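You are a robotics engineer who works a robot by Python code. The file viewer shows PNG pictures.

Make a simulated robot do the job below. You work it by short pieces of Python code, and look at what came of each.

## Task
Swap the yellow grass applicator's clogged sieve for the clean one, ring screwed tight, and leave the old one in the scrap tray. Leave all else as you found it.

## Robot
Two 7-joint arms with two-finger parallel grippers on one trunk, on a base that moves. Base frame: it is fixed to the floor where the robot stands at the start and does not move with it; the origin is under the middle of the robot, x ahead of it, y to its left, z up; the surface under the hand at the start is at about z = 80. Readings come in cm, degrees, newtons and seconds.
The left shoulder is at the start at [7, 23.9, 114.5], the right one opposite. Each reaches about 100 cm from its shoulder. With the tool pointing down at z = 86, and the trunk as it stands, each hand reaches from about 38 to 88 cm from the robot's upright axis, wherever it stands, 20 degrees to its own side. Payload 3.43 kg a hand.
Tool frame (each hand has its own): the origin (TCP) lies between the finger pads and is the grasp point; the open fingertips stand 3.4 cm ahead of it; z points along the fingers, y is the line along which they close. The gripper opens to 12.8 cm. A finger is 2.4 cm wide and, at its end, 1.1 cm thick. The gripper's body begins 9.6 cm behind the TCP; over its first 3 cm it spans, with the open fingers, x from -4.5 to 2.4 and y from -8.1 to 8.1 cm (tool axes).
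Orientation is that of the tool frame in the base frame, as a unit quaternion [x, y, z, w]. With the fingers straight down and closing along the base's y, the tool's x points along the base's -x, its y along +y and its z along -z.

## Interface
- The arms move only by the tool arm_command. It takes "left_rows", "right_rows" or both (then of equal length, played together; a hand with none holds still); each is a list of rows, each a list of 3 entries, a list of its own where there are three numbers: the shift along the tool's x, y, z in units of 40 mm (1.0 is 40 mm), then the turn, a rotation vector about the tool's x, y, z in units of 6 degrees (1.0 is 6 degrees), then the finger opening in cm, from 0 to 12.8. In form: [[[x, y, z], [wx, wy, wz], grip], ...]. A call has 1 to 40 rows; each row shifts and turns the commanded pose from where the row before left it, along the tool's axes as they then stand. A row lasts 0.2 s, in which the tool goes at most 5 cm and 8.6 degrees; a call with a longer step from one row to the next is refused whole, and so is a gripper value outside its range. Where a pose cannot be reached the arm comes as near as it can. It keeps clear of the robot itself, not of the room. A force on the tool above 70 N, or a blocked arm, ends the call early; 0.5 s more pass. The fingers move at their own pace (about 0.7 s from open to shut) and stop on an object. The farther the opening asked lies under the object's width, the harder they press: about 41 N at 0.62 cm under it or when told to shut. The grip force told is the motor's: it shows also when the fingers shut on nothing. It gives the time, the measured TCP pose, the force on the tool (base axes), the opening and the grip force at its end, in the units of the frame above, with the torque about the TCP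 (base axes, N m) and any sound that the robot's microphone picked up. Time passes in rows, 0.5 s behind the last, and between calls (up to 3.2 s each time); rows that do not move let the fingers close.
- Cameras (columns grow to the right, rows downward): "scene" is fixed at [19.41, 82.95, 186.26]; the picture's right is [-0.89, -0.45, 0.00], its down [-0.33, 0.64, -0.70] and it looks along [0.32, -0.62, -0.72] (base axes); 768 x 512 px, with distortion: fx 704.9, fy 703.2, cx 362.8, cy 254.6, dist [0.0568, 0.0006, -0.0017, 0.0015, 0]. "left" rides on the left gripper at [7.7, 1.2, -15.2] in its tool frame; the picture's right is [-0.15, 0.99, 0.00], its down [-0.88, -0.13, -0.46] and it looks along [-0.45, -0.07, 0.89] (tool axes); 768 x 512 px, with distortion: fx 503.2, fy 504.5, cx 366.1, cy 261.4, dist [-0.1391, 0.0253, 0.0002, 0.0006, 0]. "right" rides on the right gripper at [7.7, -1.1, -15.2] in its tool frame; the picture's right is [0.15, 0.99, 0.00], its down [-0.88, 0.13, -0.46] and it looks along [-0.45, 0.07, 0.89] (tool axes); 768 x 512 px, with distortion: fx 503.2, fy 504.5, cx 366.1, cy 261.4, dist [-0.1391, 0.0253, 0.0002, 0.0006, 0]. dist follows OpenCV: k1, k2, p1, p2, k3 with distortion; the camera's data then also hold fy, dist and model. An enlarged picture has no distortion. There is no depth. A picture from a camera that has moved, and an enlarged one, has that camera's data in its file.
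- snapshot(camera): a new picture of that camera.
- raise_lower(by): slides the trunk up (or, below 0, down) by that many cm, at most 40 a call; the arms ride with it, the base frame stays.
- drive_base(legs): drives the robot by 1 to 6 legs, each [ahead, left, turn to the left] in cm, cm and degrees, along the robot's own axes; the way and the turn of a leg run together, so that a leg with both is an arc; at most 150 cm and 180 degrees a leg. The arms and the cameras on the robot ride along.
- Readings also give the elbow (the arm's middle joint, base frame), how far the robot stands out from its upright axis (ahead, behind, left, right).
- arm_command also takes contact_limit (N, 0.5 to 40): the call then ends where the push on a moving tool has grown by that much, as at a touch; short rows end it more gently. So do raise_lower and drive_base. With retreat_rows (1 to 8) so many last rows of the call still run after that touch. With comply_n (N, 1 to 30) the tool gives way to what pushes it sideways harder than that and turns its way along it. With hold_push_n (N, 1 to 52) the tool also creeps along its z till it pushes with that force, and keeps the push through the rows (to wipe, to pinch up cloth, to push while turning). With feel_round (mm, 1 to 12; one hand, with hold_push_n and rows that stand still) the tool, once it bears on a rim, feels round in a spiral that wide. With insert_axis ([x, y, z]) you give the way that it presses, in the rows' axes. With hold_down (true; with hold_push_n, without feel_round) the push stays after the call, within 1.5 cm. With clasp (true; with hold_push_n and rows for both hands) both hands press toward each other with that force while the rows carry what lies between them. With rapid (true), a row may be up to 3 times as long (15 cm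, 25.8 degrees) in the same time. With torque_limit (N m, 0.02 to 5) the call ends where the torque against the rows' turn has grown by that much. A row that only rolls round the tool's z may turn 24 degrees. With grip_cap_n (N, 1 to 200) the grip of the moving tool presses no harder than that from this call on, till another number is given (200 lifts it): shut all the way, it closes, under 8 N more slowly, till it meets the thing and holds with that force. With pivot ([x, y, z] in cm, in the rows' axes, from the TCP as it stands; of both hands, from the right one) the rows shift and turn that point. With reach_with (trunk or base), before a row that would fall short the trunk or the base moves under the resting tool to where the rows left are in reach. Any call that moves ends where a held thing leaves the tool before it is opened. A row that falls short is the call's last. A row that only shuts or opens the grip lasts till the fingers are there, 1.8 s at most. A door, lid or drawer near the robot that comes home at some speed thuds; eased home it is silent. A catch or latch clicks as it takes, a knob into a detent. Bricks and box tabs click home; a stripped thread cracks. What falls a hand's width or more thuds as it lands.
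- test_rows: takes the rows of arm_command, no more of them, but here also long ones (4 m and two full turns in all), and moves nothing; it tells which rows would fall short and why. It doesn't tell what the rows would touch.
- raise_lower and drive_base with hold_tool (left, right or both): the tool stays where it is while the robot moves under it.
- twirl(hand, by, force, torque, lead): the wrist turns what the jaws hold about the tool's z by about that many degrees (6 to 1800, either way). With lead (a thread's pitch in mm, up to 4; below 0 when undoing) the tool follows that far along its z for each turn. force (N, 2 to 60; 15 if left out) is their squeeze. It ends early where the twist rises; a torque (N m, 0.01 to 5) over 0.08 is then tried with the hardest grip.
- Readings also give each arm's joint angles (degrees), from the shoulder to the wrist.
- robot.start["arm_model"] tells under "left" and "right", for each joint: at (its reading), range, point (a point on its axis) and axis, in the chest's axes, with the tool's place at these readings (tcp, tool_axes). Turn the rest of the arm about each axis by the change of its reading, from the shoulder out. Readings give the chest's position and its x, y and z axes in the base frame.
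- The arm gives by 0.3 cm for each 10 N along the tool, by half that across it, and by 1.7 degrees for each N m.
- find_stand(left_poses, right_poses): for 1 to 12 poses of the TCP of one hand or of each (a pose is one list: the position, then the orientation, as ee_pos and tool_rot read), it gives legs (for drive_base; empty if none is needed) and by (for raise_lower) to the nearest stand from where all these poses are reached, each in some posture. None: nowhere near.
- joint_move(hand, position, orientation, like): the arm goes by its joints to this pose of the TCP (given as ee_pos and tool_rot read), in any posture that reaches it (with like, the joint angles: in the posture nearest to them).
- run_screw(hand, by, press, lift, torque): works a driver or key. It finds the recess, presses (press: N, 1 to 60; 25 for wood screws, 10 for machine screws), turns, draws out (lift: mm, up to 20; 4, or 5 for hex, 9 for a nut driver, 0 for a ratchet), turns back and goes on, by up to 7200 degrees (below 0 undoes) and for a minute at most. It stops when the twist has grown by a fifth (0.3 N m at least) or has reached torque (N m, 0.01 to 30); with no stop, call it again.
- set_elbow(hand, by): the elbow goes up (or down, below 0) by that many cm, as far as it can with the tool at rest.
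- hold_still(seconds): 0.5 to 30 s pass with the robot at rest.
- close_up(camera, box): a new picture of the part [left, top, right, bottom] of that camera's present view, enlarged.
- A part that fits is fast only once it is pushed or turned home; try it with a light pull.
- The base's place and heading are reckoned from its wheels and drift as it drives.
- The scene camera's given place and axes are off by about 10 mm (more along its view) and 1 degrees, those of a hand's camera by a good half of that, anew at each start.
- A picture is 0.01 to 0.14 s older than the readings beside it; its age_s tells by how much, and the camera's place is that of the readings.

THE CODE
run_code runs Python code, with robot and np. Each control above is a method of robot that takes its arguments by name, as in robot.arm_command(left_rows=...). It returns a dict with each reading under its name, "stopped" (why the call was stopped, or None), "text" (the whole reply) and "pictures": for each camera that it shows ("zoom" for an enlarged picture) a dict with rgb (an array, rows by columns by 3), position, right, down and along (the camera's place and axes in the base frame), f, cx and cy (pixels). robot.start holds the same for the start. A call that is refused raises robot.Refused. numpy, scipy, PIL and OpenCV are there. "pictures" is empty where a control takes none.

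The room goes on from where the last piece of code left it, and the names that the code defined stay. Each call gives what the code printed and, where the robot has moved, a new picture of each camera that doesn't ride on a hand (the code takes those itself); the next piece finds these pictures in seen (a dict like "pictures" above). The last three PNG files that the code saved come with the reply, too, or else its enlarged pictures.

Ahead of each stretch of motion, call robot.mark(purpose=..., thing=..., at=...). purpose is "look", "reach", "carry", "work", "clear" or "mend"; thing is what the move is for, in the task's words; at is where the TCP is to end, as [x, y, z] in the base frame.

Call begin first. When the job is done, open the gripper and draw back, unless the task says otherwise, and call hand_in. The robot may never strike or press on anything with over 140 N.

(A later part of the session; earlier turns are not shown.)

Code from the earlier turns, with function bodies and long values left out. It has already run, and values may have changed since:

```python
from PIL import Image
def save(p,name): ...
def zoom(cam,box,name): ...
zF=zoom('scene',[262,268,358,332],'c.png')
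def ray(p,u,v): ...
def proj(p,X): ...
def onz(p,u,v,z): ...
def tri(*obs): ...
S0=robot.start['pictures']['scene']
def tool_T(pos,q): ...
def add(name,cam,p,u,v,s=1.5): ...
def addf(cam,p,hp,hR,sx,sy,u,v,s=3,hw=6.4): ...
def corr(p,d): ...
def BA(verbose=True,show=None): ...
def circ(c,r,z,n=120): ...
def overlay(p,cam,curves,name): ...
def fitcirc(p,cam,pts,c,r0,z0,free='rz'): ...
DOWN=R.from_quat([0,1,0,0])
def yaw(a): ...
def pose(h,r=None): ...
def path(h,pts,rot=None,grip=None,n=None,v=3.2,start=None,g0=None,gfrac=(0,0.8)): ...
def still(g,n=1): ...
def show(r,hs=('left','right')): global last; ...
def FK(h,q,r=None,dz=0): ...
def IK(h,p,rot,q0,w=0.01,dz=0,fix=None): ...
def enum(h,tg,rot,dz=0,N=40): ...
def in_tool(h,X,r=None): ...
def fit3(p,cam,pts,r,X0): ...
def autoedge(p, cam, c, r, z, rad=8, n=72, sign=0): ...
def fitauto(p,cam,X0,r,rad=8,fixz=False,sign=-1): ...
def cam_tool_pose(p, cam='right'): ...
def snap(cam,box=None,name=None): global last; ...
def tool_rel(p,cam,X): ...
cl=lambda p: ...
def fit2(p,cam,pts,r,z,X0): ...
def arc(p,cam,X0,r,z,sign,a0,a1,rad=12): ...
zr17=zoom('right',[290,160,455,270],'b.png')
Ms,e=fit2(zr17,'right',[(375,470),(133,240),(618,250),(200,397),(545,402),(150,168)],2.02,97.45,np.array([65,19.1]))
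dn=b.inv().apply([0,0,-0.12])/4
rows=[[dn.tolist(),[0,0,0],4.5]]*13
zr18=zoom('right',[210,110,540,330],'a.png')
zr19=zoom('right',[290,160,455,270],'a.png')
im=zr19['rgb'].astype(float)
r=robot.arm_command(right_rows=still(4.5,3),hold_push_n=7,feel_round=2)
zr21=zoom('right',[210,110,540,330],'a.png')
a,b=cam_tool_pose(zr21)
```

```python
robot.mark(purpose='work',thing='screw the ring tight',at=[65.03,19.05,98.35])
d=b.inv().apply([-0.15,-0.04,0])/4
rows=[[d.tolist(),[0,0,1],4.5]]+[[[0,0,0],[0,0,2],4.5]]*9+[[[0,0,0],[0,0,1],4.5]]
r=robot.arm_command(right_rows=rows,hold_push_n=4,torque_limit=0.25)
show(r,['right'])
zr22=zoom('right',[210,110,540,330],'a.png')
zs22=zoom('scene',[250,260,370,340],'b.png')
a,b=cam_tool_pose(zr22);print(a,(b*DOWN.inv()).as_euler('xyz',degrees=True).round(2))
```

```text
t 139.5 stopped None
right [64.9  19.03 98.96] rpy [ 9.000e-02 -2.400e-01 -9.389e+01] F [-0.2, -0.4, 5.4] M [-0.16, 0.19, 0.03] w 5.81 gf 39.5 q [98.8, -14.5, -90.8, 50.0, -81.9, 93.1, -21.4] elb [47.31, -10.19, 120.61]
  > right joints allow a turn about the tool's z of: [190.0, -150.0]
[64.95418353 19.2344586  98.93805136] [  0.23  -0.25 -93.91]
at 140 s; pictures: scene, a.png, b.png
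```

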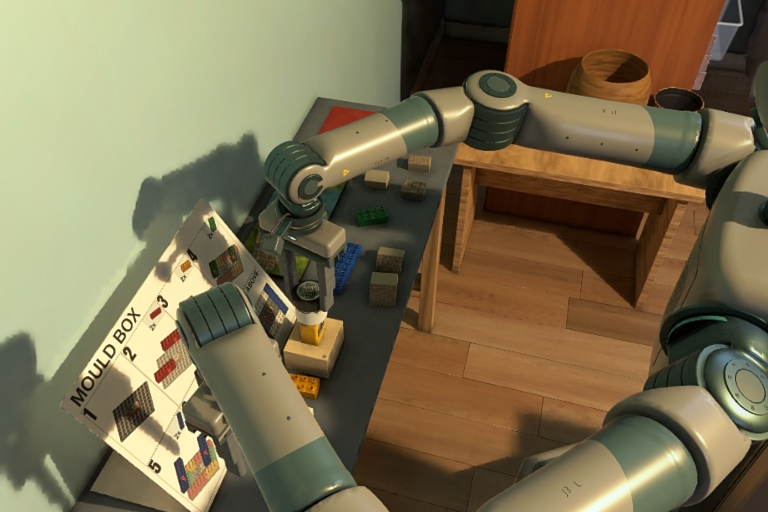

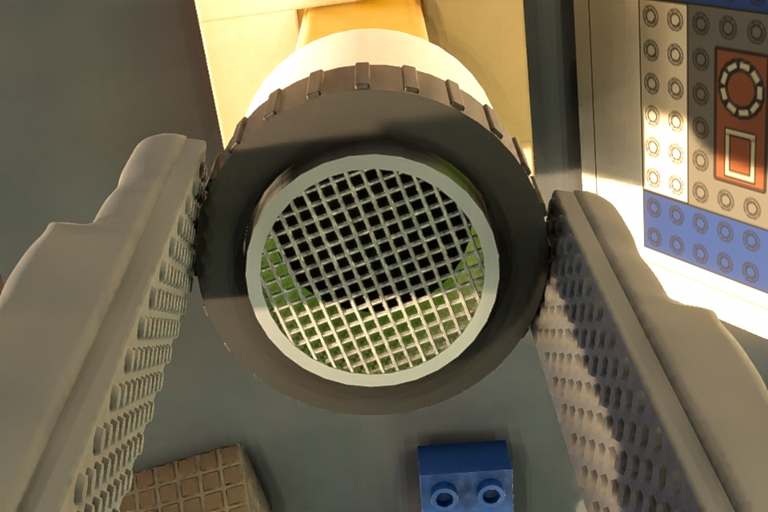

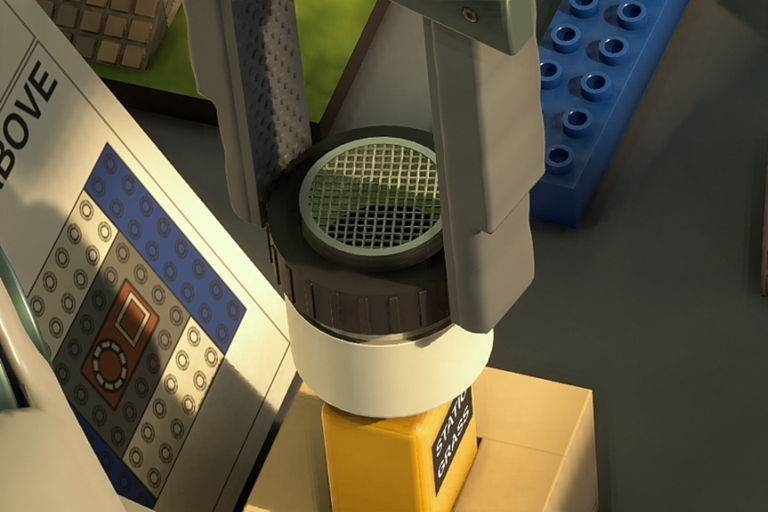

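```python
r=robot.twirl(hand='right',by=900,force=20,torque=0.4,lead=3)
show(r,['right'])
zr23=zoom('right',[210,110,540,330],'a.png')
zs23=zoom('scene',[250,250,370,330],'b.png')
a,b=cam_tool_pose(zr23);print(a,(b*DOWN.inv()).as_euler('xyz',degrees=True).round(2))
```

```text
t 182.8 stopped the twist at the wrist rose to the torque asked for
right [64.86 18.92 98.56] rpy [ 4.6000e-01 -1.1000e-01 -1.2379e+02] F [0.8, 0.3, -0.5] M [0.01, 0.0, -0.02] w 7.45 gf 0.1 q [98.8, -14.0, -91.5, 51.1, -81.6, 92.4, 9.0] elb [47.25, -10.57, 120.84]
  > fingers rolled: 602.0
  > strokes: 6
  > stopped: the twist at the wrist rose to the torque asked for
[64.90261859 19.05138223 98.52440366] [ 5.2000e-01 -1.1000e-01 -1.2383e+02]
at 183 s; pictures: scene, a.png, b.png
```

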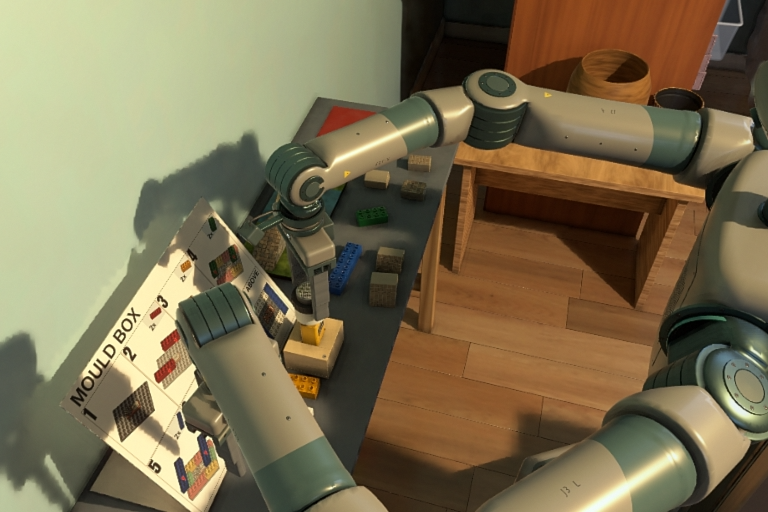

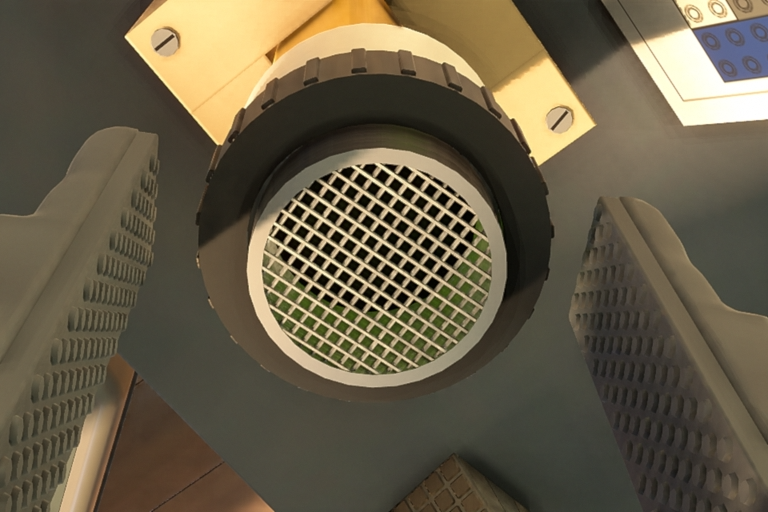

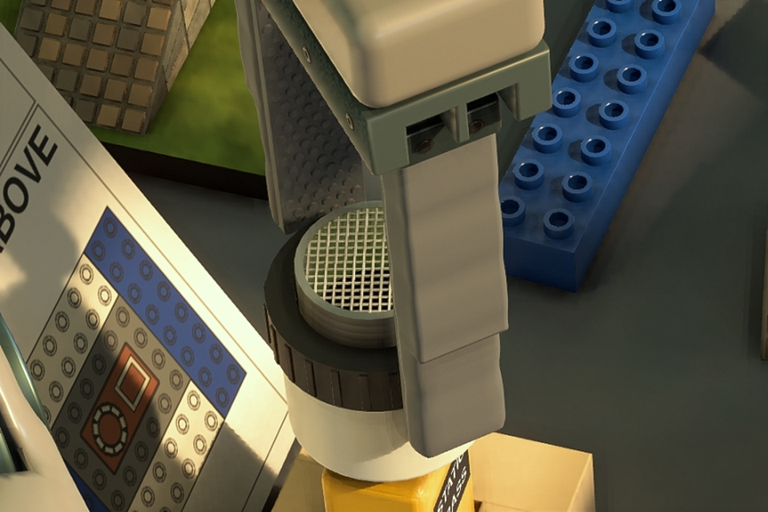

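```python
zs24=zoom('scene',[262,268,358,332],'a.png')
from scipy.ndimage import gaussian_filter
def vedge(p,u,v0,v1,sign):
    g=gaussian_filter(p['rgb'].astype(float).sum(2),1.0)[v0:v1,u-4:u+5].mean(1);d=sign*np.gradient(g);i=np.argmax(d[1:-1])+1
    return v0+i+0.5*(d[i-1]-d[i+1])/(d[i-1]-2*d[i]+d[i+1])
for nm,p in (('first',zF),('now',zs24)):
    print(nm,'ring bottom',[round(vedge(p,u,340,390,1),1) for u in (335,352,370,388)],'cup bottom',[round(vedge(p,u,435,475,-1),1) for u in (335,352,370,388)],'sieve top edge',[round(vedge(p,u,249,265,-1),1) for u in (352,370,385)])
both=np.hstack([zF['rgb'][80:480,220:530],zs24['rgb'][80:480,220:530]]);Image.fromarray((255*(both/255.)**0.7).astype('uint8')).resize((1240,800)).save('b.png')
X,e=fitauto(zr23,'right',a+b.apply([0,0,1.05]),2.02,rad=12);print(X,e,tool_rel(zr23,'right',X))
```

```text
first ring bottom [np.float64(367.0), np.float64(369.8), np.float64(370.9), np.float64(369.9)] cup bottom [np.float64(451.2), np.float64(455.7), np.float64(458.0), np.float64(457.9)] sieve top edge [np.float64(254.4), np.float64(254.9), np.float64(253.3)]
now ring bottom [np.float64(367.0), np.float64(369.8), np.float64(370.7), np.float64(370.1)] cup bottom [np.float64(451.4), np.float64(455.7), np.float64(457.9), np.float64(457.7)] sieve top edge [np.float64(255.0), np.float64(255.3), np.float64(253.7)]
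[65.03  19.211 97.558] 0.003 [0.20530671 0.00811465 0.96613829]
at 183 s; pictures: a.png, b.png
```

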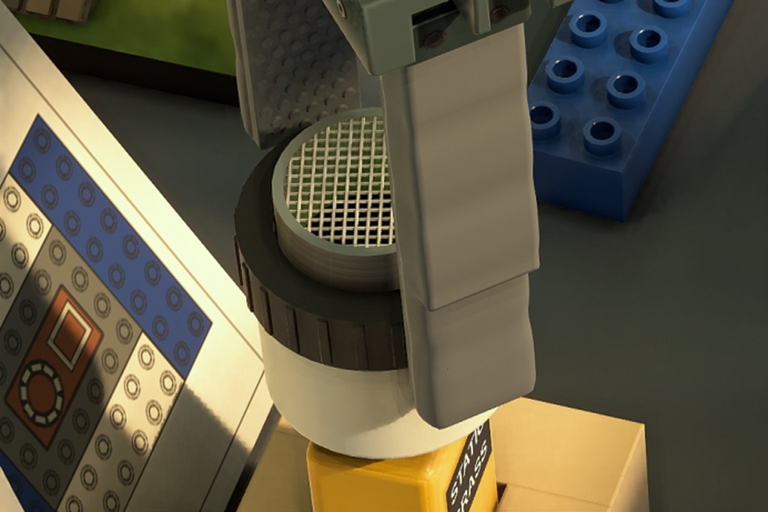

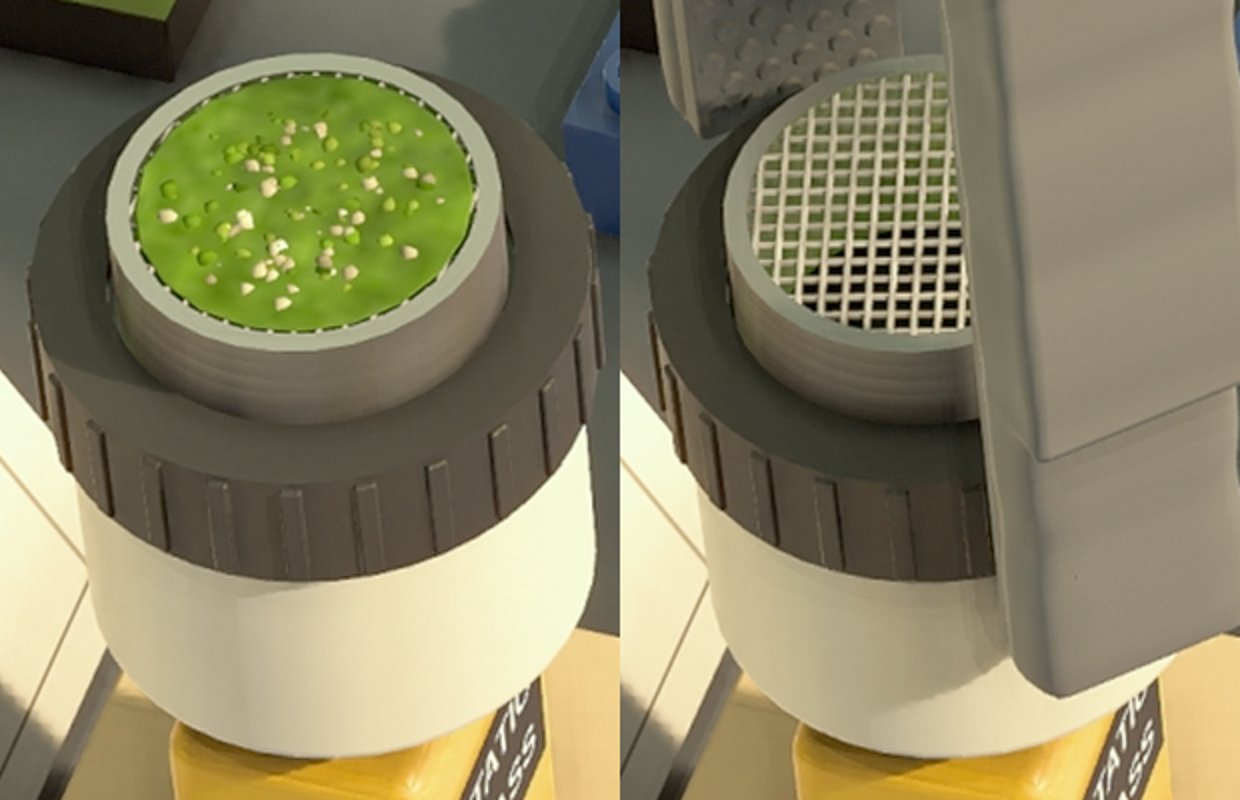

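```python
robot.mark(purpose='clear',thing='grass applicator',at=[58,2,110])
rows=path('right',[a+[0,0,3.0],a+[-0.5,-1.0,7.0],(58,2,110)],yaw(-100),10.0,start=(a,b),n=12,gfrac=(0.2,0.9))
print(robot.test_rows(right_rows=rows)['text'])
show(robot.arm_command(right_rows=rows))
zs25=zoom('scene',[250,265,385,355],'a.png')
L5,_=snap('left',name='b.png')
S1,_=snap('scene')
Image.fromarray(np.vstack([S0['rgb'][90:512,50:480],S1['rgb'][90:512,50:480]]).reshape(2,422,430,3).transpose(1,0,2,3).reshape(422,860,3)).save('c.png')
```

```text
every row is in reach
t 186.2 stopped None
left [ 56.05  47.84 102.88] rpy [-0.23  0.34 -0.  ] F [0.1, -0.1, 0.0] M [0.0, 0.03, -0.03] w 5.65 gf 0.1 q [115.3, 66.5, -104.9, 97.8, 101.1, -96.9, 30.7] elb [25.36, 62.02, 122.09]
right [ 58.03   1.82 110.06] rpy [-1.0000e-01  2.3000e-01 -1.0014e+02] F [-0.2, 0.7, -0.7] M [0.0, 0.0, 0.04] w 10.05 gf 0.0 q [106.3, 12.5, -82.9, 88.3, -74.3, 100.4, -1.6] elb [47.85, -30.04, 126.74]
  > right joints allow a turn about the tool's z of: [210.0, -170.0]
at 186 s; pictures: scene, a.png, b.png, c.png
```

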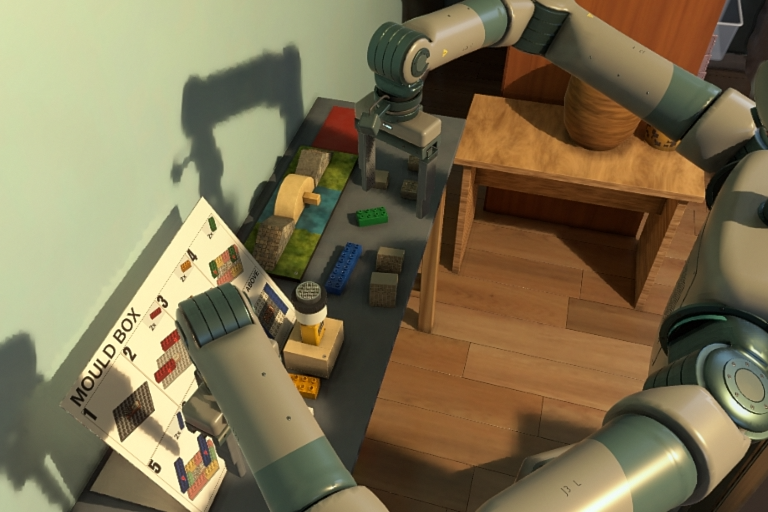

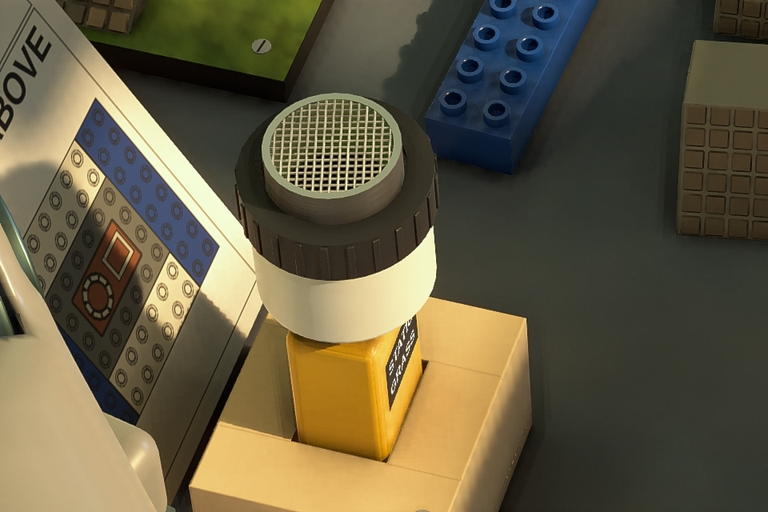

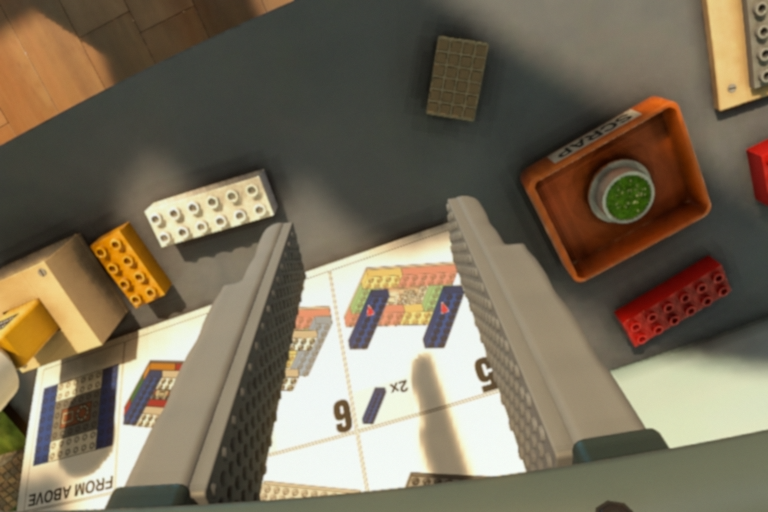

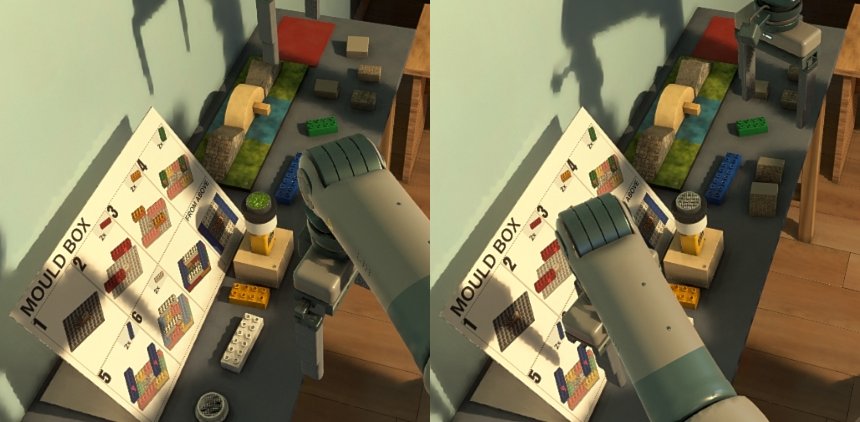

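Request:
hand_in()

```text
Handed in.
```

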